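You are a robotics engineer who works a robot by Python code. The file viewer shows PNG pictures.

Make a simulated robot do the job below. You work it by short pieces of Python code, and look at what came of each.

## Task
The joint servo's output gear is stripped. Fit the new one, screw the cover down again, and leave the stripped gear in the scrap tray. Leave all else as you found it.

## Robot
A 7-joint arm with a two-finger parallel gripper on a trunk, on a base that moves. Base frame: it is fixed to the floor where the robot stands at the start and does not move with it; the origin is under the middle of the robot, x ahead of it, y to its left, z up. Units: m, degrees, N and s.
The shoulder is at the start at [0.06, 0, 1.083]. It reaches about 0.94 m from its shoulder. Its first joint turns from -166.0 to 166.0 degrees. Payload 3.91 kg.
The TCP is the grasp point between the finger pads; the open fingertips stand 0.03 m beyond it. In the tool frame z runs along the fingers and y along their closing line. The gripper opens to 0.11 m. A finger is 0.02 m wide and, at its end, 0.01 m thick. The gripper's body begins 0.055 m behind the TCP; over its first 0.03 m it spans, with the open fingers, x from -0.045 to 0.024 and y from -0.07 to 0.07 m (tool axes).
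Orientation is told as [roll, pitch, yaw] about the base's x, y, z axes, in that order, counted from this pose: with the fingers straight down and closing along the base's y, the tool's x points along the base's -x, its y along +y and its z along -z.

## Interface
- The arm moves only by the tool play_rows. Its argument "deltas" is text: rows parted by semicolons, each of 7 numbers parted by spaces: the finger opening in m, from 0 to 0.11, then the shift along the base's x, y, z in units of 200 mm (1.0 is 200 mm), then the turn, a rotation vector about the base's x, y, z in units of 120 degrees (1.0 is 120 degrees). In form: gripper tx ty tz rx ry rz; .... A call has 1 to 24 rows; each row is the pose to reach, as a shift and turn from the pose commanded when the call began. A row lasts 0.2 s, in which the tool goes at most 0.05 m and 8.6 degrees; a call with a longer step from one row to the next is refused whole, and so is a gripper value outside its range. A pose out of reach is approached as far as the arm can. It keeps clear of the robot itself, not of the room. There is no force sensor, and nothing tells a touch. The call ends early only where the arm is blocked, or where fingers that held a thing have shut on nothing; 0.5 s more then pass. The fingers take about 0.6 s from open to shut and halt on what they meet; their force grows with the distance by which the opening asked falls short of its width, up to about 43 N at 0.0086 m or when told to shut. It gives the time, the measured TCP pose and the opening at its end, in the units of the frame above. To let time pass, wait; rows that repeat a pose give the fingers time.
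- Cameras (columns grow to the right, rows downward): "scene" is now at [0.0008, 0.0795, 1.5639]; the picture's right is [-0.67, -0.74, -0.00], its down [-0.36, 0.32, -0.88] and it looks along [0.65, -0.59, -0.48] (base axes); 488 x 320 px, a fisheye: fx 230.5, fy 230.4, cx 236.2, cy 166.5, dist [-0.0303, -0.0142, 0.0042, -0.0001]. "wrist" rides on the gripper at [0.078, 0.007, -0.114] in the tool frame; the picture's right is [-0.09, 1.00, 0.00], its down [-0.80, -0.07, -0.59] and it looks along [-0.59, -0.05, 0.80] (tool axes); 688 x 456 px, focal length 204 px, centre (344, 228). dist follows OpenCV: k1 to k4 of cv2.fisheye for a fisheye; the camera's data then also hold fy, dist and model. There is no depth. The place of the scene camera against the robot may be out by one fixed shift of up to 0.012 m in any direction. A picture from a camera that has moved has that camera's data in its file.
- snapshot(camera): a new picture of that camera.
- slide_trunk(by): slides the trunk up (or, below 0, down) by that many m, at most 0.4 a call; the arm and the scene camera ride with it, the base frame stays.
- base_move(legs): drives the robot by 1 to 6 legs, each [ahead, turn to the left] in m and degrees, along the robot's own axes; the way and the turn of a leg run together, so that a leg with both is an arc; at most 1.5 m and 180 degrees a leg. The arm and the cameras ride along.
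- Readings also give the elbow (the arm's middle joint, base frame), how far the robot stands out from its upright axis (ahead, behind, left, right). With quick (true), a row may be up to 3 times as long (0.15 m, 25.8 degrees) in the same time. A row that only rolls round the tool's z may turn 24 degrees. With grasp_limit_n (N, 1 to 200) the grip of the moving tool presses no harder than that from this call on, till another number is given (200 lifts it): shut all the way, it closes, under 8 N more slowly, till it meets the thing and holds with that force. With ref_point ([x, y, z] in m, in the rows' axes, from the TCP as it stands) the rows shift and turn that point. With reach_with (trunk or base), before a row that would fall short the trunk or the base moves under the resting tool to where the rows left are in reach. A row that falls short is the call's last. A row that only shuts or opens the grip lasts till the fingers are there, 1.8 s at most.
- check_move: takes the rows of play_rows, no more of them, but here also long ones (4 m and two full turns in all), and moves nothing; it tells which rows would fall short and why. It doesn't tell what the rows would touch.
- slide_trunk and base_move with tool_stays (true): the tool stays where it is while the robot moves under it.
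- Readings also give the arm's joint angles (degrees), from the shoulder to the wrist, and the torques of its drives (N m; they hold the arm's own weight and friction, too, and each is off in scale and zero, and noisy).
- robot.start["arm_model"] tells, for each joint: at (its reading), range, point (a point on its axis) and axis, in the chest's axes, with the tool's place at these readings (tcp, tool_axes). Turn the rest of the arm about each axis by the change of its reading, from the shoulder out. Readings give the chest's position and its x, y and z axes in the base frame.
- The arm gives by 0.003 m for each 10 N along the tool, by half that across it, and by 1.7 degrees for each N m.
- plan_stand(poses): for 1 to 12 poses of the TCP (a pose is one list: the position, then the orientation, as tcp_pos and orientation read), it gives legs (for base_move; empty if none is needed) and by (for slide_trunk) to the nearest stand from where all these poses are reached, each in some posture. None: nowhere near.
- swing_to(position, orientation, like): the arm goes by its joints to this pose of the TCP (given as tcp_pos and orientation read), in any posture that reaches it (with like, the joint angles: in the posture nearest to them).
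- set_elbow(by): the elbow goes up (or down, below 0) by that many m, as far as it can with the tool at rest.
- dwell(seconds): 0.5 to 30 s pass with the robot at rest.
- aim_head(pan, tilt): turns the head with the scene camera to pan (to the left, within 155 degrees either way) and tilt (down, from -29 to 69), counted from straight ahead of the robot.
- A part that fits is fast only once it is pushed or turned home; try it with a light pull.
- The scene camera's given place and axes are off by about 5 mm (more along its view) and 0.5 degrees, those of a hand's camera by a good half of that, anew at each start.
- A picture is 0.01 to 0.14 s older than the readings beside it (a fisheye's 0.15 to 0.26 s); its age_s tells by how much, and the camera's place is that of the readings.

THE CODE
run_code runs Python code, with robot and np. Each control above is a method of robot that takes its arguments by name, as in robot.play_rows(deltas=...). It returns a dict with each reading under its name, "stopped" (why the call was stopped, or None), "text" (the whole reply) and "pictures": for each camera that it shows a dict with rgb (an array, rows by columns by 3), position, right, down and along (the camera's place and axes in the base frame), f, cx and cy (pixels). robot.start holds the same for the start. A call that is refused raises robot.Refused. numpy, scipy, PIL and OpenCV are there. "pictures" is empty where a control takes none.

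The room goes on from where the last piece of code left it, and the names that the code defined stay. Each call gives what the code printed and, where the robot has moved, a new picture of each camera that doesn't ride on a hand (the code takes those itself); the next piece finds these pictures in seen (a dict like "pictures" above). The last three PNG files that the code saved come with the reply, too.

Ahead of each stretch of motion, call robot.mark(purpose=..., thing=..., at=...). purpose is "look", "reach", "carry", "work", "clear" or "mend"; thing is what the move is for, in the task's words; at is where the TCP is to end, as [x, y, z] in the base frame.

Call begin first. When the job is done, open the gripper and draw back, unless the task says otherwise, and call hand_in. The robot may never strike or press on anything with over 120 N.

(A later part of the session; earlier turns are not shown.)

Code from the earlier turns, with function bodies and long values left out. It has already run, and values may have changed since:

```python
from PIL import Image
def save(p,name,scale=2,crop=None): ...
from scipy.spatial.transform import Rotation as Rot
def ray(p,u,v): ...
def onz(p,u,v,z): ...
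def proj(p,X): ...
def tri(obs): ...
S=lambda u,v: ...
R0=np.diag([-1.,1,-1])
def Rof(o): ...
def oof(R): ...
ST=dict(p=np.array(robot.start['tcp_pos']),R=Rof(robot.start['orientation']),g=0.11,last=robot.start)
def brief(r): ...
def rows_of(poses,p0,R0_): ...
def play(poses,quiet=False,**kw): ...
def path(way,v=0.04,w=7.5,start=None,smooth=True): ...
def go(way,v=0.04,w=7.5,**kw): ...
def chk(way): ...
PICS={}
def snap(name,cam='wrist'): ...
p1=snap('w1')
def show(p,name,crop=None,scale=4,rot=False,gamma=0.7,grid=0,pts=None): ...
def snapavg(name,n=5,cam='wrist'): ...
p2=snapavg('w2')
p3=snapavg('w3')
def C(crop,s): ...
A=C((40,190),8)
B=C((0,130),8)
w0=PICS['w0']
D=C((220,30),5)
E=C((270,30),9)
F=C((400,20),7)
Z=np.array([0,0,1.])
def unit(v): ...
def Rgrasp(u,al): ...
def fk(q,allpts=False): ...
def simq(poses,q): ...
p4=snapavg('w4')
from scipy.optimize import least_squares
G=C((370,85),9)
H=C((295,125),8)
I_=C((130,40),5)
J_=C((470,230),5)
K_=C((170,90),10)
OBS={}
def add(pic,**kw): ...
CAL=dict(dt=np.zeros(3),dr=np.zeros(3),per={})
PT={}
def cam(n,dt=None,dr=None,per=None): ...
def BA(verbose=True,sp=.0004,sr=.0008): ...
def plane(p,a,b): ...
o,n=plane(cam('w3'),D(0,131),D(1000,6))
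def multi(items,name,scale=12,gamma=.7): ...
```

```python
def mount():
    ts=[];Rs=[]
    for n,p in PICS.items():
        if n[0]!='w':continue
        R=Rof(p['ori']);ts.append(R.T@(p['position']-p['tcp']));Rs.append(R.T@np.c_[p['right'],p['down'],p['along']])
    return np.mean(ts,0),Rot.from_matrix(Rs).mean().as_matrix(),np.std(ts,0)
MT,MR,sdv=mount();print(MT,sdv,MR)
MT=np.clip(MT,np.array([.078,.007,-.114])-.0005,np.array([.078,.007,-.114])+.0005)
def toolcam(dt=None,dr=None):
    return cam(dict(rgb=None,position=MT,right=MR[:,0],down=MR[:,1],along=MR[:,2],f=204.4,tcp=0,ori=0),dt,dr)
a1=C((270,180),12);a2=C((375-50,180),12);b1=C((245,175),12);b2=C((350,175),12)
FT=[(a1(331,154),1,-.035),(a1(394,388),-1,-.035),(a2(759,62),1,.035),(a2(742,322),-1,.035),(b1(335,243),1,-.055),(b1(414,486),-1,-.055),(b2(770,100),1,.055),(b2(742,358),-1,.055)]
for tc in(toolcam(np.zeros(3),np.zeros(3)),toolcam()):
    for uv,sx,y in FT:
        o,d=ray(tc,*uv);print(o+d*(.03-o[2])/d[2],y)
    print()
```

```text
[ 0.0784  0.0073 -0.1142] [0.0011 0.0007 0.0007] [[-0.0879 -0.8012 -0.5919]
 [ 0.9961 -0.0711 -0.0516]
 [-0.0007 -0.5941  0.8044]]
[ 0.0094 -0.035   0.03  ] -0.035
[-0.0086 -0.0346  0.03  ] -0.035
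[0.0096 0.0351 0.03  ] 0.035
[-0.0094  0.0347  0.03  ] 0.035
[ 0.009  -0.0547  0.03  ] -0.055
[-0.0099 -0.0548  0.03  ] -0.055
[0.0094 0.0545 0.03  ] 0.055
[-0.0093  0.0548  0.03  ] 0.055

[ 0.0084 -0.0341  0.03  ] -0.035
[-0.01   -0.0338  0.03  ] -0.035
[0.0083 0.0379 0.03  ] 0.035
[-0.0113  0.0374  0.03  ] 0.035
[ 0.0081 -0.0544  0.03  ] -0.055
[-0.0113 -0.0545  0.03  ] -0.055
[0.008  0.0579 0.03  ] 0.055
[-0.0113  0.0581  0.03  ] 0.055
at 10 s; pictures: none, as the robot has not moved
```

```python
SAME=[('c1','c2'),('c2','c3'),('c3','c4'),('sA','sB'),('h1','h2'),('bL','bR')]
def BA(verbose=True,sp=.0004,sr=.0008):
    pics=sorted({a for a,b in OBS});names=sorted({b for a,b in OBS if sum(1 for c,d in OBS if d==b)>1})
    X0=[tri([(cam(a),*uv) for (a,b),uv in OBS.items() if b==n])[0] for n in names]
    keys=[k for k in OBS if k[1] in names];m=len(pics)
    def f(x):
        cs={a:cam(a,x[:3],x[3:6],x[6+6*i:12+6*i]) for i,a in enumerate(pics)};P=dict(zip(names,x[6+6*m:].reshape(-1,3)))
        r=[(proj(cs[a],P[b])-OBS[a,b])/.3 for a,b in keys]
        ex=[(P[a][2]-P[b][2])/.0002 for a,b in SAME]
        tc=toolcam(x[:3],x[3:6]);ft=[(proj(tc,[.0094*sx,y,.03])-uv)/.5 for uv,sx,y in FT]
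        return np.r_[np.concatenate(r),ex,np.concatenate(ft),x[:3]/.002,x[3:6]/.004,(x[6:6+6*m].reshape(-1,6)/([sp]*3+[sr]*3)).ravel()]
    s=least_squares(f,np.r_[CAL['dt'],CAL['dr'],np.zeros(6*m),np.ravel(X0)],x_scale=1e-3,loss='soft_l1',f_scale=2);x=s.x
    sd=np.sqrt(np.diag(np.linalg.inv(s.jac.T@s.jac)))
    CAL.update(dt=x[:3],dr=x[3:6],per={a:x[6+6*i:12+6*i] for i,a in enumerate(pics)});PT.update(zip(names,x[6+6*m:].reshape(-1,3)))
    res=s.fun[:2*len(keys)].reshape(-1,2)*.3
    print('dt',x[:3],sd[:3],'dr deg',np.degrees(x[3:6]),np.degrees(sd[3:6]),'rms',res.std(),[(k,r.round(1)) for k,r in zip(keys,res) if np.abs(r).max()>.8])
    if verbose:
        for n,e in zip(names,sd[6+6*m:].reshape(-1,3)):
            if verbose is True or n in verbose: print(n,PT[n],e)
BA();print(CAL['per'])
print('holder foot',tri([(cam('w4'),*G(74,340)),(cam('w3'),*H(1185,81)),(cam('w1'),*F(362,163))]))
print('plate foot',tri([(cam('w4'),*G(109,482)),(cam('w3'),*H(940,117)),(cam('w1'),*E(1317,178))]))
L_=C((235,70),8)
print('green/grey top',tri([(cam('w3'),*L_(577,222)),(cam('w4'),*I_(1076,820))]))
o,n=plane(cam('w3'),D(0,131),D(1000,6))
for q in(A(0,50),A(1439,187)):
    o2,d=ray(cam('w0'),*q);print('edge',o2+d*((o-o2)@n)/(d@n))
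for q,z in [((1445,135),.801),((752,221),.808),((585,244),.81),((430,262),.812),((165,292),.815),((60,303),.816),((420,137),.812),((438,386),.812)]: print(q,onz(cam('w3'),*L_(*q),z))
show(w0,'a.png',(330,230,400,260),14,grid=10)
```

```text
dt [ 0.0003  0.0011 -0.0015] [0.0004 0.0004 0.0005] dr deg [ 0.3215 -0.1107  0.2463] [0.1267 0.1028 0.1258] rms 0.19061975941940185 []
bL [ 0.4059 -0.2641  0.8087] [0.0008 0.0007 0.0013]
bR [ 0.3767 -0.401   0.8087] [0.0007 0.0005 0.0013]
c1 [ 0.4027 -0.2752  0.8708] [0.0007 0.0006 0.0008]
c2 [ 0.4524 -0.2853  0.8708] [0.0008 0.0005 0.0008]
c3 [ 0.4278 -0.4005  0.8708] [0.0007 0.0004 0.0008]
c4 [ 0.3782 -0.3899  0.8707] [0.0006 0.0004 0.0008]
cb4 [ 0.3784 -0.3895  0.8461] [0.0006 0.0004 0.0009]
h1 [ 0.4235 -0.2038  0.8187] [0.001  0.001  0.0013]
h2 [ 0.4298 -0.175   0.8186] [0.001  0.0012 0.0013]
hc1 [ 0.4121 -0.2142  0.8182] [0.0009 0.001  0.0014]
hp1 [ 0.4067 -0.2172  0.8082] [0.0009 0.001  0.0014]
ng [ 0.4297 -0.5538  0.8328] [0.0011 0.001  0.0016]
o1 [ 0.246  -0.7827  0.7972] [0.0012 0.0015 0.0016]
o2 [ 0.3731 -0.8872  0.8023] [0.0014 0.0024 0.0019]
o3 [ 0.3979 -0.9265  0.8013] [0.0015 0.0025 0.0019]
sA [ 0.4103 -0.2862  0.8744] [0.0007 0.0005 0.0008]
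sB [ 0.4205 -0.389   0.8744] [0.0007 0.0004 0.0008]
shaft [ 0.4098 -0.3627  0.8895] [0.0006 0.0004 0.0007]
tip [ 0.3425 -0.2485  0.8088] [0.0006 0.0009 0.0013]
{'w0': array([ 0.0001, -0.0001,  0.0002, -0.0006, -0.0005, -0.0003]), 'w1': array([-0.0018,  0.    , -0.0001,  0.0011,  0.0005, -0.0006]), 'w3': array([ 0.0001,  0.0002, -0.0002, -0.0001, -0.    ,  0.001 ]), 'w4': array([ 0.0009, -0.0001,  0.0001,  0.0003,  0.0003,  0.0004])}
holder foot (array([ 0.4072, -0.2169,  0.8033]), [0.0003, 0.0002, 0.0003])
plate foot (array([ 0.4003, -0.2567,  0.8054]), [0.0001, 0.0001, 0.0])
green/grey top (array([ 0.3163, -0.3695,  0.8261]), [0.0016, 0.0016])
edge [ 0.1311 -1.0198  0.7927]
edge [ 0.2007 -0.6876  0.7946]
(1445, 135) [ 0.3429 -0.246   0.801 ]
(752, 221) [ 0.3226 -0.3474  0.808 ]
(585, 244) [ 0.3179 -0.372   0.81  ]
(430, 262) [ 0.3132 -0.3946  0.812 ]
(165, 292) [ 0.3051 -0.4332  0.815 ]
(60, 303) [ 0.3018 -0.4485  0.816 ]
(420, 137) [ 0.2989 -0.3892  0.812 ]
(438, 386) [ 0.3285 -0.4008  0.812 ]
at 10 s; pictures: a.png
```

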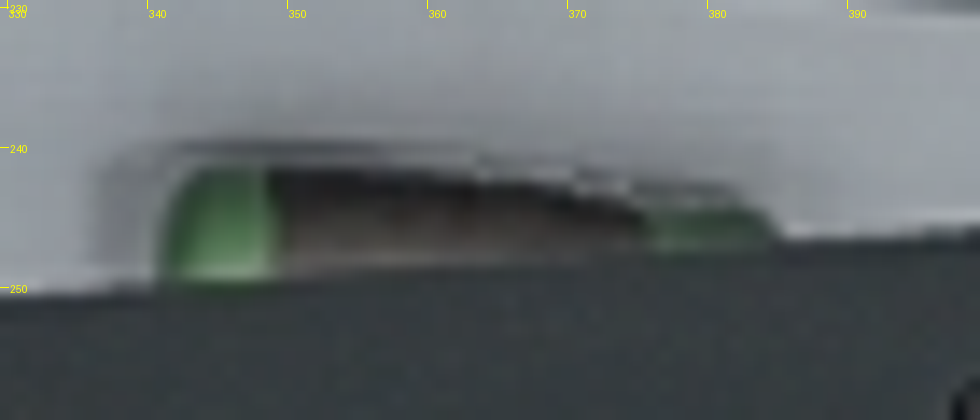

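```python
from scipy import ndimage as ndi
def gray(p): return np.asarray(p['rgb'],float).mean(2)
def edgepts(p,a,b,n=30,hw=3,chan=None):
    img=np.asarray(p['rgb'],float);a=np.array(a,float);b=np.array(b,float);t=unit(b-a);nn=np.array([-t[1],t[0]]);out=[]
    s=np.arange(-hw,hw+.01,.1)
    for f_ in np.linspace(0,1,n):
        c=a+(b-a)*f_;P=c+s[:,None]*nn
        v=np.stack([ndi.map_coordinates(img[...,k],[P[:,1],P[:,0]],order=1,mode='nearest') for k in range(3)],1)
        g=np.linalg.norm(ndi.gaussian_filter1d(v,5,axis=0,order=1,mode='nearest'),axis=1);i=np.argmax(g)
        w_=np.clip(g-.5*g[i],0,None)*(abs(s-s[i])<1.3);out.append(c+nn*(w_@s)/w_.sum())
    return np.array(out)
e=edgepts(p3,(15,80.5),(670,3),40);co=np.polyfit(e[:,0],e[:,1],1);print((e[:,1]-np.polyval(co,e[:,0])).round(1))
u=unit([.199,.98,0]);Rg=Rgrasp(u,25)
robot.mark(purpose='reach',thing='screwdriver',at=[.3066,-.425,.83])
go([([.3066,-.425,.845],Rg,.06)],v=.025)
p5=snapavg('w5');show(p5,'a.png',(290,60,530,260),6,grid=10,pts=[proj(cam('w5'),PT[k]) for k in PT])
ss=snapavg('s1',5,'scene');show(ss,'b.png',(200,170,350,300),7)
```

```text
[-0.6 -0.3 -0.2  0.   0.   0.3  0.   0.4  0.1  0.1  0.2  0.4  0.2  0.3
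  0.4  0.5  0.4  0.5  0.6 -0.8  0.2 -0.4 -0.4 -0.8  0.5  0.6 -0.6 -0.7
 -0.6 -0.6 -0.6 -0.5 -0.5 -0.4 -0.3 -0.3 -0.3  1.   1.2  1.2]
t 11.1 tcp [0.3062, -0.4236, 0.8448] ori [0.2, 65.0, -101.0] w 0.0598 stopped None
  q [67.2, 72.8, -7.0, 64.1, 33.0, 105.0, 17.5] tau [0.75, -23.72, -0.49, -5.24, 0.4, 0.76, -0.03]
at 11 s; pictures: scene, a.png, b.png
```

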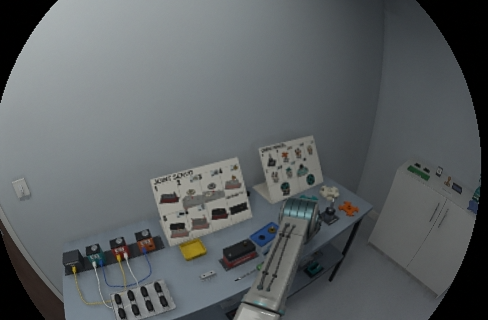

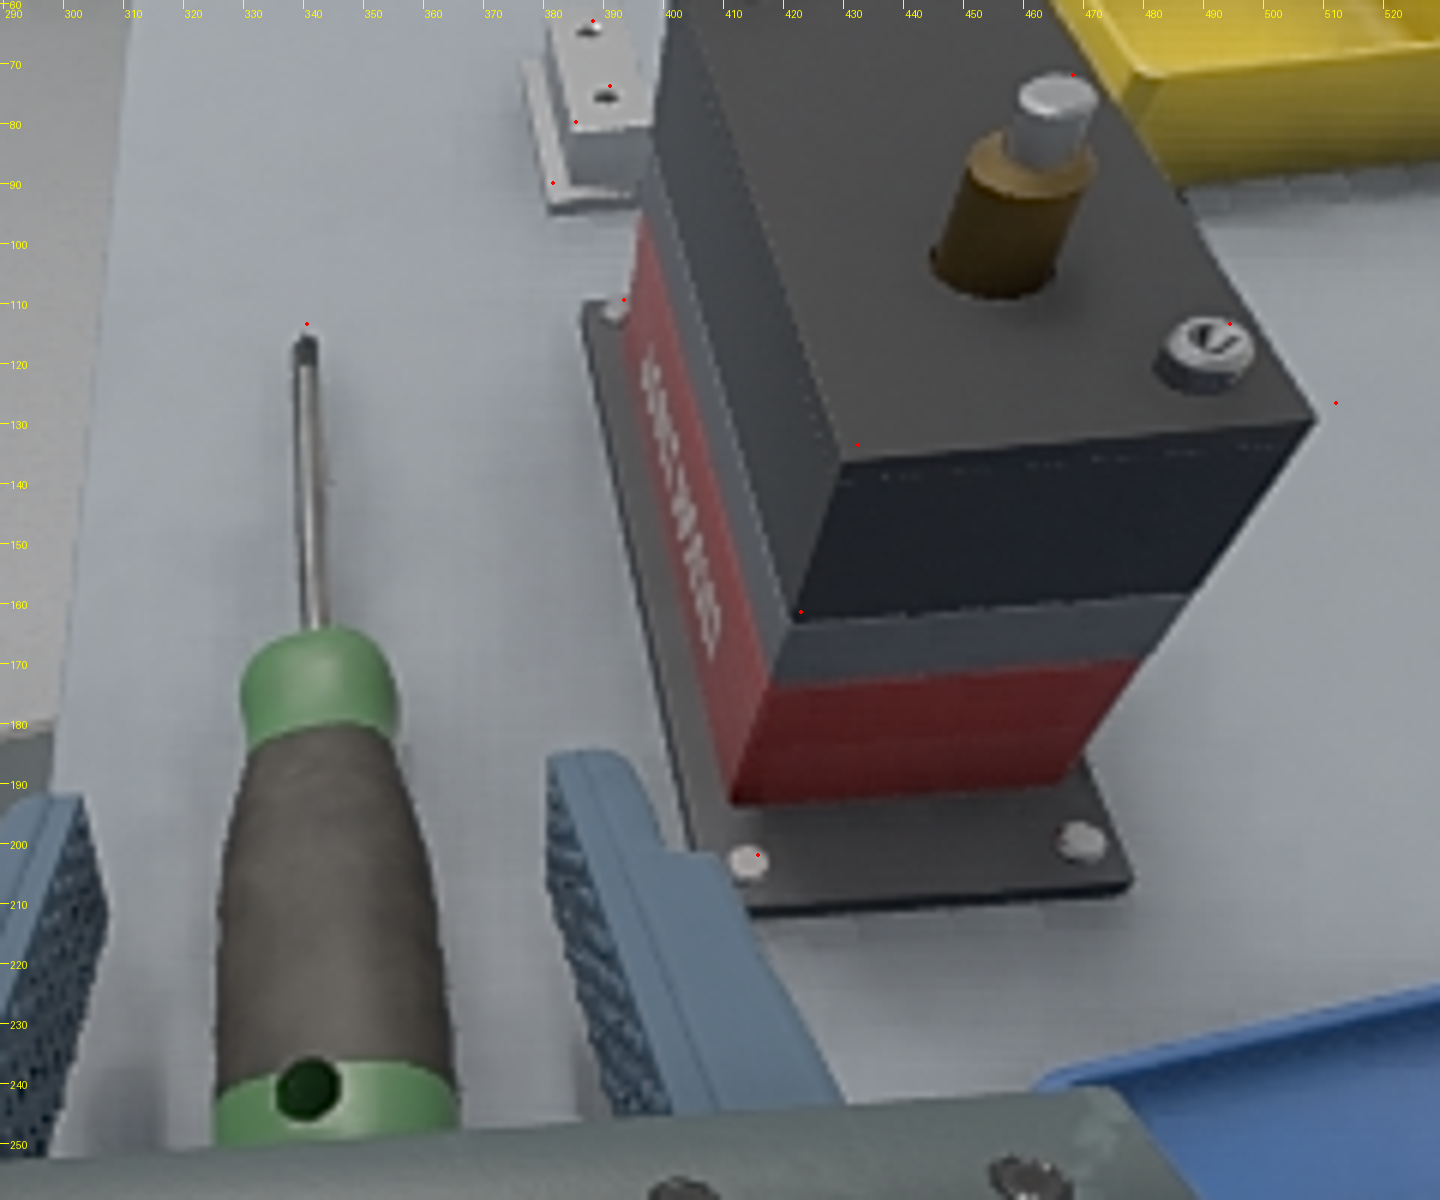

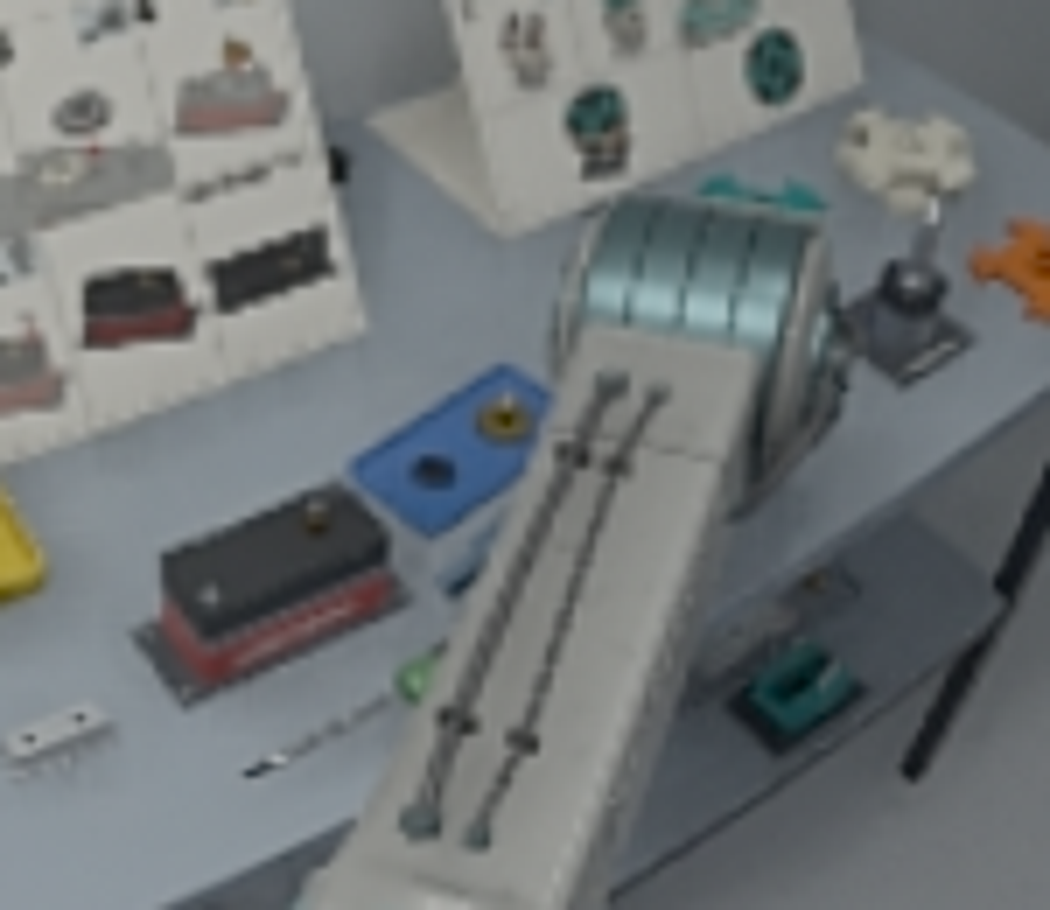

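```python
M_=C((290,60),6)
add('w5',sB=M_(1212,343),shaft=M_(1058,95),c3=M_(1319,418),c4=M_(841,464),h1=M_(607,96),h2=M_(589,31),bL=M_(617,309),bR=M_(749,860),tip=M_(306,334),hc1=M_(571,132),cb4=M_(793,624),bF=M_(1082,840),hole=M_(308,1089))
add('w4',bF=G(712,1211));add('w3',hole=L_(124,286));SAME.append(('bR','bF'))
CMD={'w1':([.43,-.36,1.02],Rof([0,-14,-12])),'w2':([.585,-.365,1.05],Rof([0,-42,-12])),'w3':([.385,-.35,.98],Rof([0,0,-12])),'w4':([.307,-.43,.89],Rgrasp(unit([.197,.98,0]),25)),'w5':([.3066,-.425,.845],Rg)}
def camtcp(p):
    R=np.c_[p['right'],p['down'],p['along']]@MR.T;return p['position']-R@MT,R
for n,(pc,Rc) in CMD.items():
    p=PICS[n];t,R=camtcp(p)
    print(n,'read-cmd',1e3*(np.array(p['tcp'])-pc),Rot.from_matrix(Rof(p['ori'])@Rc.T).as_rotvec(degrees=True).round(2),'cam-cmd',(1e3*(t-pc)).round(1),Rot.from_matrix(R@Rc.T).as_rotvec(degrees=True).round(2))
for i in range(3):
    r=robot.snapshot(camera='wrist');print(r['text'][:200].replace('\n',' | '),r['pictures']['wrist']['position'])
BA(sp=.0007,sr=.0012);print(CAL['per'])
```

```text
w1 read-cmd [-1.1  1.3 -2.5] [0.04 0.2  0.3 ] cam-cmd [ 0.4  1.7 -1.8] [0.06 0.12 0.22]
w2 read-cmd [0.1 0.1 0. ] [-0.1   0.23  0.07] cam-cmd [-0.2  0.1  0.1] [-0.09  0.2   0.04]
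w3 read-cmd [1.1 1.4 0.1] [-0.12 -0.08  0.2 ] cam-cmd [0.2 1.5 0.5] [-0.24 -0.09  0.28]
w4 read-cmd [ 0.  -0.6 -0.2] [-0.11 -0.02  0.18] cam-cmd [-0.8  1.5  0.3] [-0.1   0.    0.11]
w5 read-cmd [-0.4  1.4 -0.2] [-0.02 -0.08  0.3 ] cam-cmd [-0.2  2.6 -0.6] [-0.12 -0.04  0.2 ]
taken [ 0.2997 -0.4926  0.9639]
taken [ 0.2997 -0.4926  0.9639]
taken [ 0.2997 -0.4926  0.9639]
dt [ 0.0006  0.0012 -0.0013] [0.0003 0.0004 0.0005] dr deg [ 0.3687 -0.2096  0.2169] [0.1155 0.0857 0.1309] rms 0.17511204802858377 []
bF [ 0.424  -0.4113  0.8084] [0.0009 0.0005 0.0013]
bL [ 0.4054 -0.2642  0.8084] [0.0008 0.0009 0.0013]
bR [ 0.3763 -0.4008  0.8084] [0.0007 0.0005 0.0013]
c1 [ 0.4025 -0.2749  0.87  ] [0.0008 0.0008 0.001 ]
c2 [ 0.4523 -0.2851  0.8699] [0.001  0.0007 0.001 ]
c3 [ 0.4278 -0.4005  0.87  ] [0.0008 0.0005 0.0009]
c4 [ 0.3779 -0.3899  0.8698] [0.0006 0.0005 0.0009]
cb4 [ 0.3783 -0.3896  0.8453] [0.0006 0.0005 0.0011]
h1 [ 0.4233 -0.2038  0.8181] [0.001  0.0012 0.0013]
h2 [ 0.4295 -0.175   0.8181] [0.0011 0.0013 0.0013]
hc1 [ 0.4118 -0.2142  0.8176] [0.0009 0.0011 0.0013]
hole [ 0.3026 -0.4312  0.8327] [0.0006 0.0005 0.0012]
hp1 [ 0.4064 -0.2171  0.8076] [0.0009 0.0012 0.0015]
ng [ 0.4291 -0.5536  0.8326] [0.0011 0.0011 0.0016]
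o1 [ 0.2453 -0.7824  0.7978] [0.0011 0.002  0.0018]
o2 [ 0.3722 -0.8871  0.8028] [0.0014 0.003  0.0021]
o3 [ 0.397  -0.9263  0.8019] [0.0015 0.0032 0.0021]
sA [ 0.4103 -0.2859  0.8735] [0.0008 0.0007 0.0009]
sB [ 0.4204 -0.389   0.8735] [0.0007 0.0005 0.0009]
shaft [ 0.4097 -0.3627  0.8886] [0.0007 0.0005 0.0009]
tip [ 0.3423 -0.2483  0.8079] [0.0007 0.001  0.0013]
{'w0': array([ 0.    ,  0.    ,  0.0003, -0.0007, -0.0004, -0.0003]), 'w1': array([-0.002 ,  0.0001, -0.0003,  0.0015,  0.001 , -0.0008]), 'w3': array([-0.0002,  0.0005, -0.0004, -0.    , -0.0003,  0.0013]), 'w4': array([ 0.0007, -0.0004, -0.0005,  0.0004,  0.0003,  0.0007]), 'w5': array([ 0.0007, -0.0003,  0.0012,  0.0003, -0.0001, -0.    ])}
at 11 s; pictures: none, as the robot has not moved
```

```python
def fused(p):
    t,R=camtcp(p);R2=Rof(p['ori']);return (t+np.array(p['tcp']))/2,Rot.from_matrix([R,R2]).mean().as_matrix()
def cam(n,dt=None,dr=None,per=None):
    p=PICS[n] if isinstance(n,str) else n
    dt=CAL['dt'] if dt is None else dt;dr=CAL['dr'] if dr is None else dr
    if per is None: per=CAL['per'].get(n,np.zeros(6)) if isinstance(n,str) else np.zeros(6)
    if 'T' not in p:
        t,Rt=fused(p)
        if p.get('cmd') is not None and np.linalg.norm(p['cmd'][0]-t)<.003: t=(2*t+p['cmd'][0]+[0,.0007,0])/3
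        p['T']=(t,Rt)
    t,Rt=p['T'];t=t+per[:3];Rt=Rot.from_rotvec(per[3:]).as_matrix()@Rt
    R=Rt@MR;pos=t+Rt@MT+R@dt;R=R@Rot.from_rotvec(dr).as_matrix()
    return dict(rgb=p['rgb'],position=pos,right=R[:,0],down=R[:,1],along=R[:,2],f=p['f'],cx=343.5,cy=227.5,t=t,R=Rt)
def toolcam(dt=None,dr=None): return cam(dict(rgb=None,f=204.4,T=(np.zeros(3),np.eye(3))),dt,dr)
for n in CMD: PICS[n]['cmd']=CMD[n]
_snap=snap
def snap(name,cam='wrist'):
    p=_snap(name,cam);p['cmd']=(ST['p'].copy(),ST['R'].copy());p['q']=ST['last']['joint angles'];return p
BA(sp=.0004,sr=.001);print(CAL['per'])
c5=cam('w5')
print('plate foot',tri([(cam('w4'),*G(109,482)),(cam('w3'),*H(940,117)),(c5,*M_(579,318))]))
hb=onz(c5,*M_(336.5,1090),.8185);hm=onz(c5,*M_(320,700),.813);print(hb,hm,PT['tip'],unit(PT['tip']-hb),c5['t'])
print('grey top',tri([(cam('w3'),*L_(577,222)),(cam('w4'),*I_(1076,820)),(c5,*M_(322,724))]))
```

```text
dt [ 0.0006  0.0013 -0.0018] [0.0003 0.0004 0.0005] dr deg [ 0.4092 -0.1874  0.2875] [0.1067 0.0808 0.1218] rms 0.17653351178168597 []
bF [ 0.4244 -0.4121  0.8077] [0.0007 0.0004 0.0009]
bL [ 0.406  -0.2641  0.8077] [0.0007 0.0006 0.0009]
bR [ 0.3766 -0.4014  0.8078] [0.0005 0.0004 0.0009]
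c1 [ 0.4031 -0.275   0.8696] [0.0006 0.0005 0.0007]
c2 [ 0.4531 -0.2853  0.8696] [0.0007 0.0005 0.0006]
c3 [ 0.4283 -0.4012  0.8696] [0.0005 0.0003 0.0006]
c4 [ 0.3782 -0.3905  0.8694] [0.0004 0.0003 0.0006]
cb4 [ 0.3787 -0.3902  0.8447] [0.0004 0.0003 0.0007]
h1 [ 0.4239 -0.2035  0.8176] [0.0008 0.0009 0.001 ]
h2 [ 0.4302 -0.1745  0.8176] [0.0009 0.001  0.001 ]
hc1 [ 0.4124 -0.2139  0.8171] [0.0008 0.0009 0.001 ]
hole [ 0.3025 -0.4319  0.8319] [0.0004 0.0004 0.0009]
hp1 [ 0.407  -0.2168  0.807 ] [0.0008 0.0009 0.0012]
ng [ 0.4296 -0.555   0.8318] [0.0009 0.0008 0.0014]
o1 [ 0.2447 -0.7837  0.7968] [0.001  0.0015 0.0015]
o2 [ 0.372  -0.8891  0.8014] [0.0012 0.0024 0.0019]
o3 [ 0.3968 -0.9286  0.8004] [0.0013 0.0025 0.0019]
sA [ 0.4108 -0.2861  0.8732] [0.0006 0.0005 0.0006]
sB [ 0.4209 -0.3897  0.8731] [0.0005 0.0003 0.0006]
shaft [ 0.4102 -0.3632  0.8884] [0.0005 0.0003 0.0006]
tip [ 0.3426 -0.2481  0.8073] [0.0005 0.0008 0.0009]
{'w0': array([ 0.    , -0.    ,  0.0001, -0.0006, -0.0004, -0.    ]), 'w1': array([-0.001 ,  0.0002, -0.0004,  0.0004,  0.0008,  0.0007]), 'w3': array([-0.0001,  0.0002,  0.    ,  0.0001, -0.0002, -0.0006]), 'w4': array([ 0.0002, -0.0003, -0.0003,  0.0005,  0.0002, -0.0007]), 'w5': array([ 0.0006, -0.    ,  0.0005, -0.    ,  0.0001,  0.    ])}
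plate foot (array([ 0.4008, -0.2561,  0.8029]), [0.0007, 0.0002, 0.0006])
[ 0.3063 -0.4266  0.8185] [ 0.3209 -0.3544  0.813 ] [ 0.3426 -0.2481  0.8073] [ 0.1987  0.9781 -0.0615] [ 0.307  -0.4235  0.8452]
grey top (array([ 0.3169, -0.3699,  0.8247]), [0.0025, 0.0009, 0.0016])
at 11 s; pictures: none, as the robot has not moved
```

```python
TAB=.802
GP=np.array([.3066,-.425,.8265])
robot.mark(purpose='reach',thing='screwdriver',at=GP.tolist())
play(path([(GP,Rg,.055)],v=.012)+[(GP,Rg,0.0)])
p6=snapavg('w6');show(p6,'a.png',(290,10,560,260),5,grid=10,pts=[proj(cam('w6'),PT[k]) for k in PT])
```

```text
t 12.9 tcp [0.3057, -0.4227, 0.827] ori [0.2, 65.1, -101.2] w 0.0329 stopped None
  q [67.4, 75.2, -6.8, 62.5, 33.1, 104.5, 17.2] tau [0.55, -23.58, -0.71, -5.34, 0.19, 0.74, -0.06]
at 13 s; pictures: scene, a.png
```

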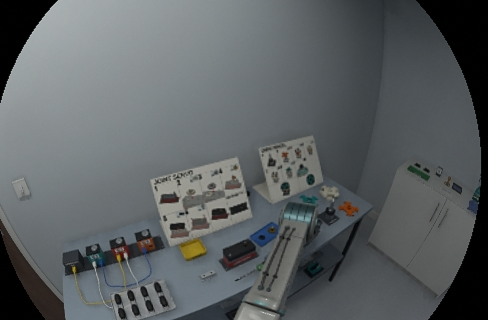

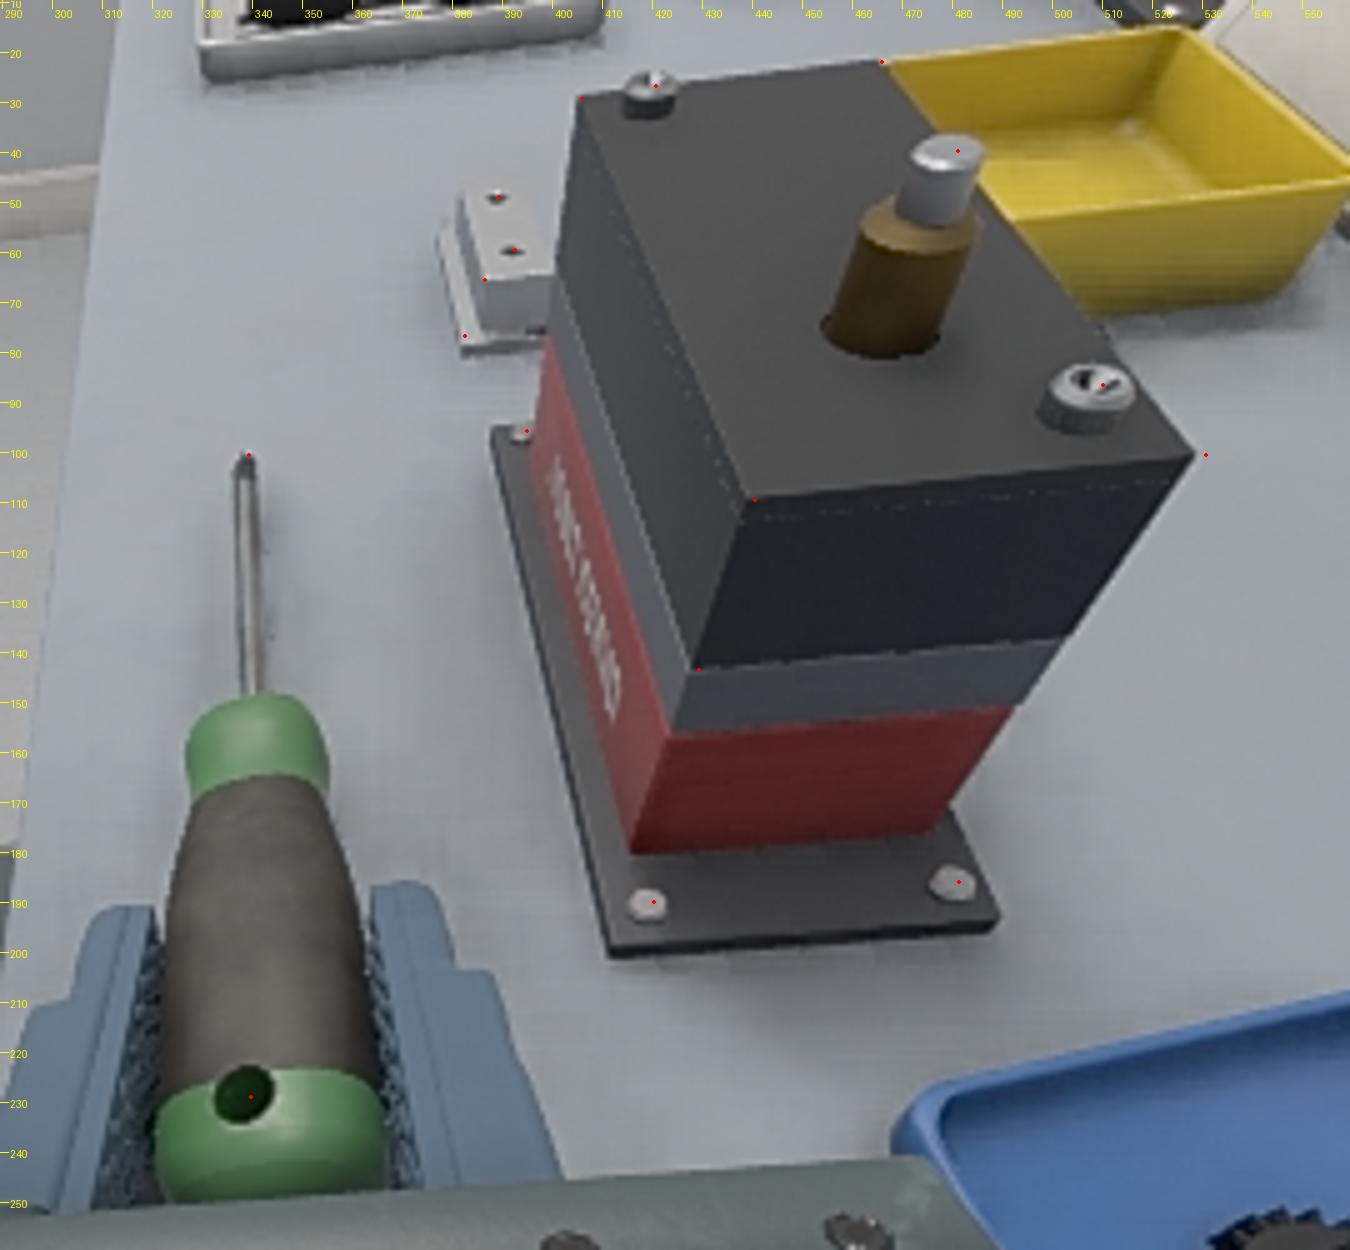

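```python
N_=C((290,10),5)
add('w6',sA=N_(652,83),sB=N_(1093,383),shaft=N_(948,153),c1=N_(578,97),c2=N_(884,58),c3=N_(1196,453),c4=N_(748,500),h1=N_(513,251),h2=N_(497,198),bR=N_(648,903),bF=N_(954,881),cb4=N_(693,673),hc1=N_(484,279))
BA(sp=.0005,sr=.001);c6=cam('w6');print(CAL['per']['w6'])
tc=toolcam()
tipT=c6['R'].T@(PT['tip']-c6['t']);print('tip tool',tipT,proj(tc,tipT),N_(245,454))
holeT=c6['R'].T@(PT['hole']-c6['t']);print('hole',holeT,proj(tc,holeT),N_(245,1094))
# outline fit of the handle as a body of revolution
def outline(p,pairs): return np.concatenate([edgepts(p,a,b,n,2.5) for a,b,n in pairs])
O3=outline(p3,[(L_(140,168),L_(400,137),8),(L_(420,136),L_(565,146),5),(L_(210,413),L_(450,384),8),(L_(470,380),L_(595,338),5)])
O5=outline(p5,[(M_(216,1070),M_(217,930),6),(M_(219,900),M_(243,765),5),(M_(455,1060),M_(438,920),6),(M_(433,880),M_(398,750),5)])
O4=outline(p4,[(I_(1010,1030),I_(1012,930),4),(I_(1013,915),I_(1028,840),4),(I_(1165,1025),I_(1153,925),4),(I_(1150,910),I_(1128,835),4)])
O0=outline(w0,[((349,241.4),(362,241.8),6),((364,242),(375,244.3),5)])
O1=outline(p1,[((236,21),(268,16.5),6),((272,15.5),(293,7.5),5)])
def prof(c,O,a,d):
    out=[]
    for uv in O:
        o,r=ray(c,*uv);n=unit(np.cross(r,d));s=np.linalg.lstsq(np.c_[d,-r],o-a,rcond=None)[0][0];out.append((s,(o-a)@n))
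    return np.array(out)
hb=onz(cam('w5'),*M_(336.5,1090),.817);d=unit(PT['tip']-hb)
for n,O in(('w3',O3),('w4',O4),('w5',O5),('w0',O0),('w1',O1)): print(n,(prof(cam(n),O,hb,d)*1e3).round(1).tolist())
```

```text
dt [ 0.0006  0.0011 -0.0017] [0.0003 0.0003 0.0005] dr deg [ 0.3304 -0.2028  0.3033] [0.088  0.0731 0.1226] rms 0.1981869165062971 [(('w6', 'c2'), array([-0.9,  0.3]))]
bF [ 0.4245 -0.4119  0.8075] [0.0007 0.0004 0.0008]
bL [ 0.4059 -0.2641  0.8075] [0.0007 0.0006 0.0008]
bR [ 0.3765 -0.4014  0.8075] [0.0005 0.0004 0.0008]
c1 [ 0.4029 -0.2751  0.8697] [0.0006 0.0005 0.0006]
c2 [ 0.4532 -0.2854  0.8697] [0.0007 0.0005 0.0006]
c3 [ 0.428  -0.4011  0.8696] [0.0006 0.0003 0.0006]
c4 [ 0.3781 -0.3905  0.8694] [0.0004 0.0004 0.0006]
cb4 [ 0.3786 -0.3902  0.8445] [0.0004 0.0004 0.0007]
h1 [ 0.4241 -0.2033  0.817 ] [0.0008 0.0009 0.0009]
h2 [ 0.4303 -0.1743  0.817 ] [0.0009 0.001  0.0009]
hc1 [ 0.4124 -0.2139  0.8169] [0.0007 0.0008 0.0009]
hole [ 0.3024 -0.4318  0.8319] [0.0004 0.0004 0.0008]
hp1 [ 0.407  -0.2168  0.8068] [0.0008 0.0009 0.0011]
ng [ 0.4294 -0.5549  0.832 ] [0.0009 0.0008 0.0013]
o1 [ 0.2446 -0.7834  0.797 ] [0.001  0.0016 0.0015]
o2 [ 0.3717 -0.8888  0.8018] [0.0012 0.0025 0.0019]
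o3 [ 0.3965 -0.9282  0.8009] [0.0013 0.0026 0.0019]
sA [ 0.4107 -0.2861  0.8733] [0.0006 0.0005 0.0006]
sB [ 0.4206 -0.3896  0.8732] [0.0005 0.0003 0.0006]
shaft [ 0.4101 -0.3631  0.8882] [0.0005 0.0004 0.0005]
tip [ 0.3425 -0.2481  0.8071] [0.0005 0.0008 0.0009]
[ 0.0006 -0.0005  0.0002 -0.0002  0.0006  0.0006]
tip tool [0.0577 0.0006 0.1706] [338.8337 100.5051] (338.5, 100.3)
hole [ 0.0009 -0.0026 -0.0103] [338.4963 228.607 ] (338.5, 228.3)
w3 [[-4.9, -15.6], [0.4, -15.8], [5.8, -15.8], [11.1, -15.7], [16.4, -15.5], [21.7, -15.6], [27.1, -15.8], [32.3, -15.4], [35.1, -15.2], [40.2, -14.7], [45.3, -14.1], [50.2, -13.0], [55.3, -12.3], [-5.0, 16.0], [0.2, 16.3], [5.5, 16.1], [10.8, 16.1], [16.1, 16.1], [21.4, 15.9], [26.7, 15.9], [31.9, 15.7], [35.1, 15.8], [40.1, 15.3], [45.1, 14.4], [50.0, 13.4], [55.0, 12.6]]
w4 [[10.0, -16.2], [17.8, -16.2], [25.9, -16.0], [34.4, -16.0], [38.4, -15.8], [45.2, -14.8], [52.2, -13.6], [59.4, -12.2], [9.5, 15.8], [17.4, 16.2], [25.5, 16.0], [34.1, 15.6], [38.1, 15.0], [45.1, 14.2], [52.2, 12.9], [59.5, 11.6]]
w5 [[2.8, -16.1], [7.1, -16.3], [11.6, -16.2], [16.2, -16.3], [20.9, -16.4], [25.8, -15.9], [31.2, -16.3], [37.6, -15.7], [44.2, -14.9], [51.1, -13.9], [58.1, -12.2], [2.8, 16.0], [7.2, 16.3], [11.7, 15.9], [16.3, 16.0], [21.1, 15.9], [26.0, 15.7], [33.3, 15.5], [39.7, 15.0], [46.2, 13.9], [52.9, 12.7], [60.0, 11.5]]
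w0 [[-5.1, -22.0], [0.7, -22.3], [6.6, -18.0], [12.4, -18.2], [18.3, -18.4], [24.1, -17.9], [28.5, -16.8], [35.0, -17.4], [41.4, -17.0], [47.6, -15.4], [53.8, -13.6]]
w1 [[-4.7, 16.2], [1.9, 16.1], [8.3, 16.7], [15.0, 16.1], [21.6, 16.1], [28.1, 16.2], [32.3, 15.9], [38.1, 15.5], [43.7, 14.8], [49.2, 13.8], [54.7, 12.9]]
at 13 s; pictures: none, as the robot has not moved
```

```python
TIP0=PT['tip']-[0,0,.001]
DRV=dict(tip=c6['R'].T@(TIP0-c6['t'])-[0,.0003,0],d=c6['R'].T@unit(TIP0-hb));print(DRV)
DRV0={k:v.copy() for k,v in DRV.items()}
def Rz(a): return Rot.from_euler('z',a,degrees=True).as_matrix()
def Rd(psi):
    d=DRV['d'];ax=np.cross(d,Z);Q=Rot.from_rotvec(unit(ax)*np.arccos(d@Z)).as_matrix();return Rz(psi)@R0@Q
def tpath(way,v=.025,w=7.5,ref=None,start=None,smooth=True):
    ref=DRV['tip'] if ref is None else ref
    s=start or (ST['p'],ST['R'],ST['g'])
    P=path(way,v,w,start=(s[0]+s[1]@ref,s[1],s[2]),smooth=smooth);return [(p-R@ref,R,g) for p,R,g in P]
def steps(P):
    P=[(ST['p'],ST['R'],0)]+P
    return len(P)-1,max(np.linalg.norm(a[0]-b[0]) for a,b in zip(P,P[1:])),max(Rot.from_matrix(a[1]@b[1].T).magnitude()*57.3 for a,b in zip(P,P[1:]))
def chkP(P):
    idx=np.unique(np.linspace(0,len(P)-1,min(24,len(P))).round().astype(int))
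    print(robot.check_move(deltas=rows_of([P[i] for i in idx],ST['p'],ST['R']))['text'])
SA=PT['sA'].copy();SB=PT['sB'].copy()
Rmid=Rgrasp(u,50)
P=tpath([(TIP0+[0,0,.03],Rg,0),([.36,-.255,.90],Rmid,0),(SA+[0,0,.025],Rd(-130),0),(SA+[0,0,.008],Rd(-185),0)],v=.03)
print(steps(P))
P2=tpath([(SA,Rd(a),0) for a in range(-185,116,30)],start=P[-1])
Q=simq(P+P2,ST['last']['joint angles']);print(Q[::3].round(0));chkP(P+P2)
```

```text
{'tip': array([0.0568, 0.0003, 0.171 ]), 'd': array([0.3667, 0.0033, 0.9303])}
(22, np.float64(0.042255357638886146), 7.424013606294962)
[[  67.   73.   -7.   64.   33.  105.   18.]
 [  60.   50.  -11.   81.   30.   93.   20.]
 [  49.   33.  -17.   94.   25.   78.   33.]
 [  31.   21.  -23.  103.   12.   64.   58.]
 [  11.   18.  -28.  107.   -8.   59.   94.]
 [   5.   23.  -31.  102.   -9.   65.  115.]
 [   7.   28.  -34.   97.   -1.   73.  129.]
 [   8.   31.  -36.   94.    5.   77.  140.]
 [   7.   30.  -34.   98.   -0.   71.  130.]
 [   6.   25.  -31.  103.   -8.   63.  116.]
 [   5.   20.  -28.  110.  -15.   54.  102.]
 [   7.   16.  -25.  116.  -20.   45.   85.]
 [  12.   11.  -21.  121.  -21.   35.   64.]
 [  20.    8.  -16.  125.  -13.   28.   33.]
 [  32.    7.   -8.  126.    6.   26.   -9.]
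 [  43.    9.   -1.  124.   22.   31.  -49.]
 [  50.   12.    2.  120.   28.   40.  -77.]
 [  54.   15.    5.  114.   27.   49.  -98.]
 [  56.   20.    8.  108.   22.   59. -114.]
 [  57.   24.   11.  102.   15.   67. -129.]
 [  56.   27.   14.   97.    8.   74. -144.]
 [  55.   29.   16.   94.    2.   77. -155.]]
would fall short: row 22 (row 22: joint 6, 7 at its end (1 is at the shoulder); short by 0.001 m and 5.0 degrees; another posture of the arm reaches the last pose; with reach_with the robot looks for a place from which the rows are in reach)
at 13 s; pictures: scene
```

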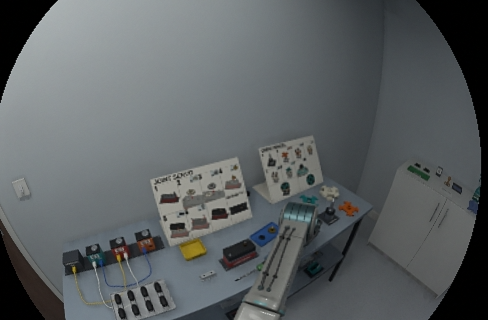

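```python
def mark(purpose,thing,P): robot.mark(purpose=purpose,thing=thing,at=[round(float(x),4) for x in P[-1][0]])
P=tpath([(TIP0+[0,0,.03],Rg,0),([.36,-.255,.90],Rmid,0),(SA+[0,0,.022],Rd(-125),0)],v=.03)
mark('carry','screwdriver to the left cover screw',P);play(P)
def look(name,crop=(280,60,420,170),scale=9,extra=[],file='a.png',gamma=.7):
    p=snapavg(name);c=cam(name)
    show(p,file,crop,scale,grid=10,gamma=gamma,pts=[proj(c,PT[k]) for k in PT if k not in('tip','hole')]+[proj(c,x) for x in extra]);return p
p7=look('w7',(240,30,480,260),5);print(proj(toolcam(),DRV['tip']))
```

```text
t 16.3 tcp [0.4163, -0.2783, 1.0755] ori [0.0, -21.2, -124.7] w 0.0326 stopped None
  q [5.4, 18.3, -27.7, 108.4, -15.2, 57.3, 101.3] tau [1.11, -13.26, -1.31, -7.08, -0.31, 0.03, -0.12]
[338.6714 101.3851]
at 16 s; pictures: scene, a.png
```

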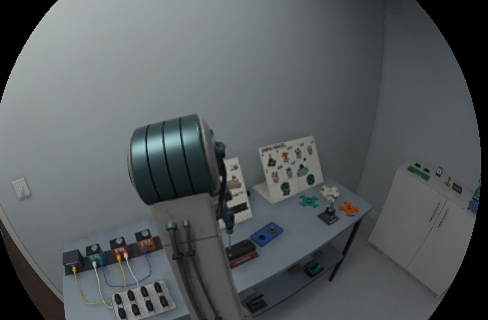

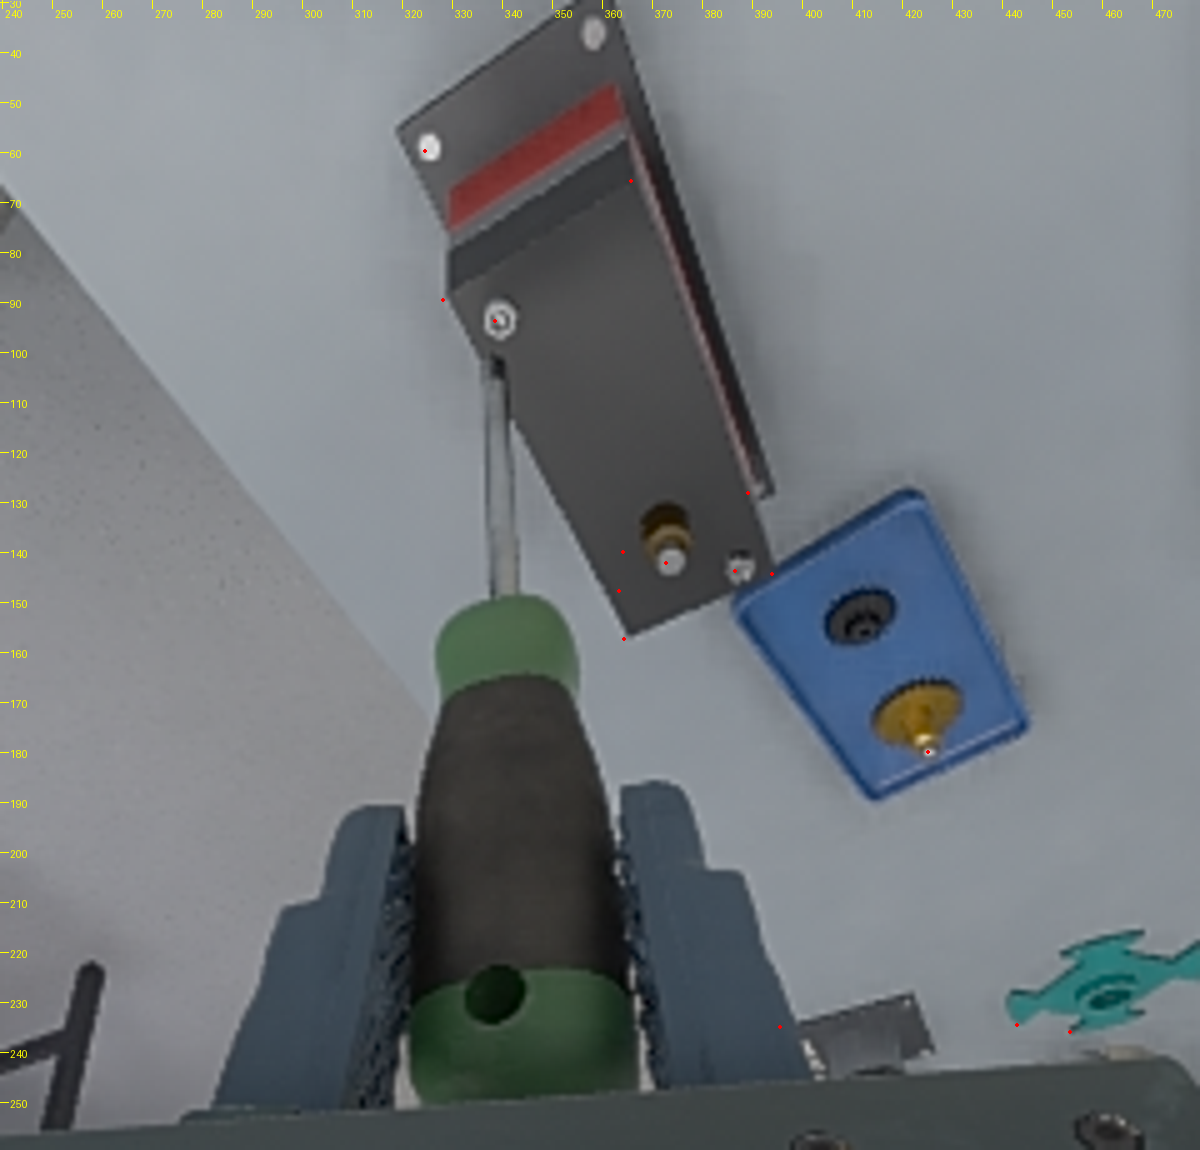

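```python
Q_=C((240,30),5)
add('w7',sA=Q_(500,319),sB=Q_(741,568),shaft=Q_(671,561),bL=Q_(430,147),c4=Q_(628,637),c1=Q_(447,297),c2=Q_(636,180),ng=Q_(929,750),bG=Q_(594,33),o2=Q_(1019,1021),o3=Q_(1071,1028))
BA(['sA','sB','shaft','ng','bL'],sp=.0005,sr=.001);SA=PT['sA'].copy();SB=PT['sB'].copy()
P=tpath([(SA+[0,0,.008],Rd(-200),0)])
P2=tpath([(SA,Rd(a),0) for a in range(-200,71,30)],start=P[-1]);chkP(P+P2)
print(ST['last']['text'])
```

```text
dt [ 0.0005  0.0009 -0.0017] [0.0002 0.0003 0.0005] dr deg [ 0.2733 -0.1754  0.3716] [0.0776 0.0576 0.0912] rms 0.19631520571730163 [(('w6', 'c2'), array([-0.9,  0.2]))]
bL [ 0.4064 -0.2642  0.8073] [0.0004 0.0004 0.0006]
ng [ 0.4295 -0.555   0.8319] [0.0006 0.0006 0.0009]
sA [ 0.4109 -0.2864  0.8732] [0.0004 0.0004 0.0004]
sB [ 0.4209 -0.3897  0.8732] [0.0004 0.0003 0.0004]
shaft [ 0.4103 -0.3633  0.8882] [0.0004 0.0003 0.0004]
would fall short: row 23, 24 (row 23: joint 6, 7 at its end (1 is at the shoulder); short by 0.003 m and 27.0 degrees; another posture of the arm reaches the last pose; with reach_with the robot looks for a place from which the rows are in reach)
clock: 16.3
tcp_pos: [0.4163, -0.2783, 1.0755]
orientation: [0.0, -21.2, -124.7]
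width: 0.0326
joint angles: [5.4, 18.3, -27.7, 108.4, -15.2, 57.3, 101.3]
joint torques: [1.11, -13.26, -1.31, -7.08, -0.31, 0.03, -0.12]
elbow: [0.2084, -0.031, 1.4323]
joints allow a turn about the tool's z of: [140.0, -290.0]
trunk travel left (down, up): [-0.528, 0.082]
robot x, y, heading: [-0.0005, 0.0025, 0.2]
stands out: [0.516, 0.25, 0.258, 0.311]
chest position: [-0.0004, 0.0002, 1.0827]
chest axes: [[1.0, 0.0001, -0.0001], [-0.0001, 1.0, 0.0], [0.0001, 0.0, 1.0]]
head pan, tilt: [-42.3, 28.8]
at 16 s; pictures: scene
```

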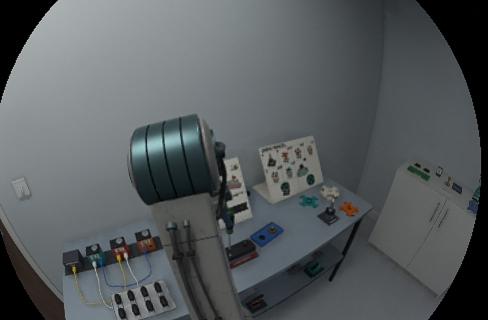

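```python
def rows_of(poses,p0,R0_):
    out=[];prev=np.zeros(3)
    for p,R,g in poses:
        d=(np.array(p)-p0)/0.2; rv=Rot.from_matrix(R@R0_.T).as_rotvec(degrees=True);n=np.linalg.norm(rv)
        if n>1e-6: rv=min([rv+k*360*rv/n for k in(-1,0,1)],key=lambda x:np.linalg.norm(x-prev))
        prev=rv;out.append('%.4f '%g+' '.join('%.5f'%x for x in list(d)+list(rv/120)))
    return '; '.join(out)
chkP(P+P2)
P3=tpath([(SA+[0,0,.008],Rd(-225),0)]);chkP(P3+tpath([(SA,Rd(a),0) for a in range(-225,136,30)],start=P3[-1]))
Q=simq(P3+tpath([(SA,Rd(a),0) for a in range(-225,136,30)],start=P3[-1]),ST['last']['joint angles']);print(Q[:,6].max(),Q[:,6].min())
```

```text
every row is in reach
every row is in reach
167.03924130481977 -168.24638581055552
at 16 s; pictures: scene
```

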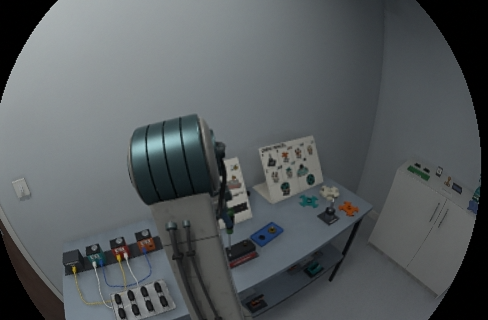

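```python
P=tpath([(SA+[0,0,.006],Rd(-220),0)],w=8.2)
mark('reach','left cover screw',P);play(P)
def tipnow(n): c=cam(n);return c['t']+c['R']@DRV['tip']
p8=look('w8',(270,20,450,150),7);print(tipnow('w8')-SA)
ss=snapavg('s2',5,'scene');show(ss,'b.png',(190,180,290,290),9,pts=[SA,SB,tipnow('w8'),PT['shaft']])
```

```text
t 19.3 tcp [0.4196, -0.292, 1.0597] ori [0.0, -21.6, 140.2] w 0.0326 stopped None
  q [11.8, 34.4, -39.7, 91.6, 17.5, 83.4, 164.1] tau [1.01, -17.0, -3.33, -6.1, -0.13, 0.22, -0.16]
[-0.0001  0.0011  0.0063]
at 19 s; pictures: scene, a.png, b.png
```

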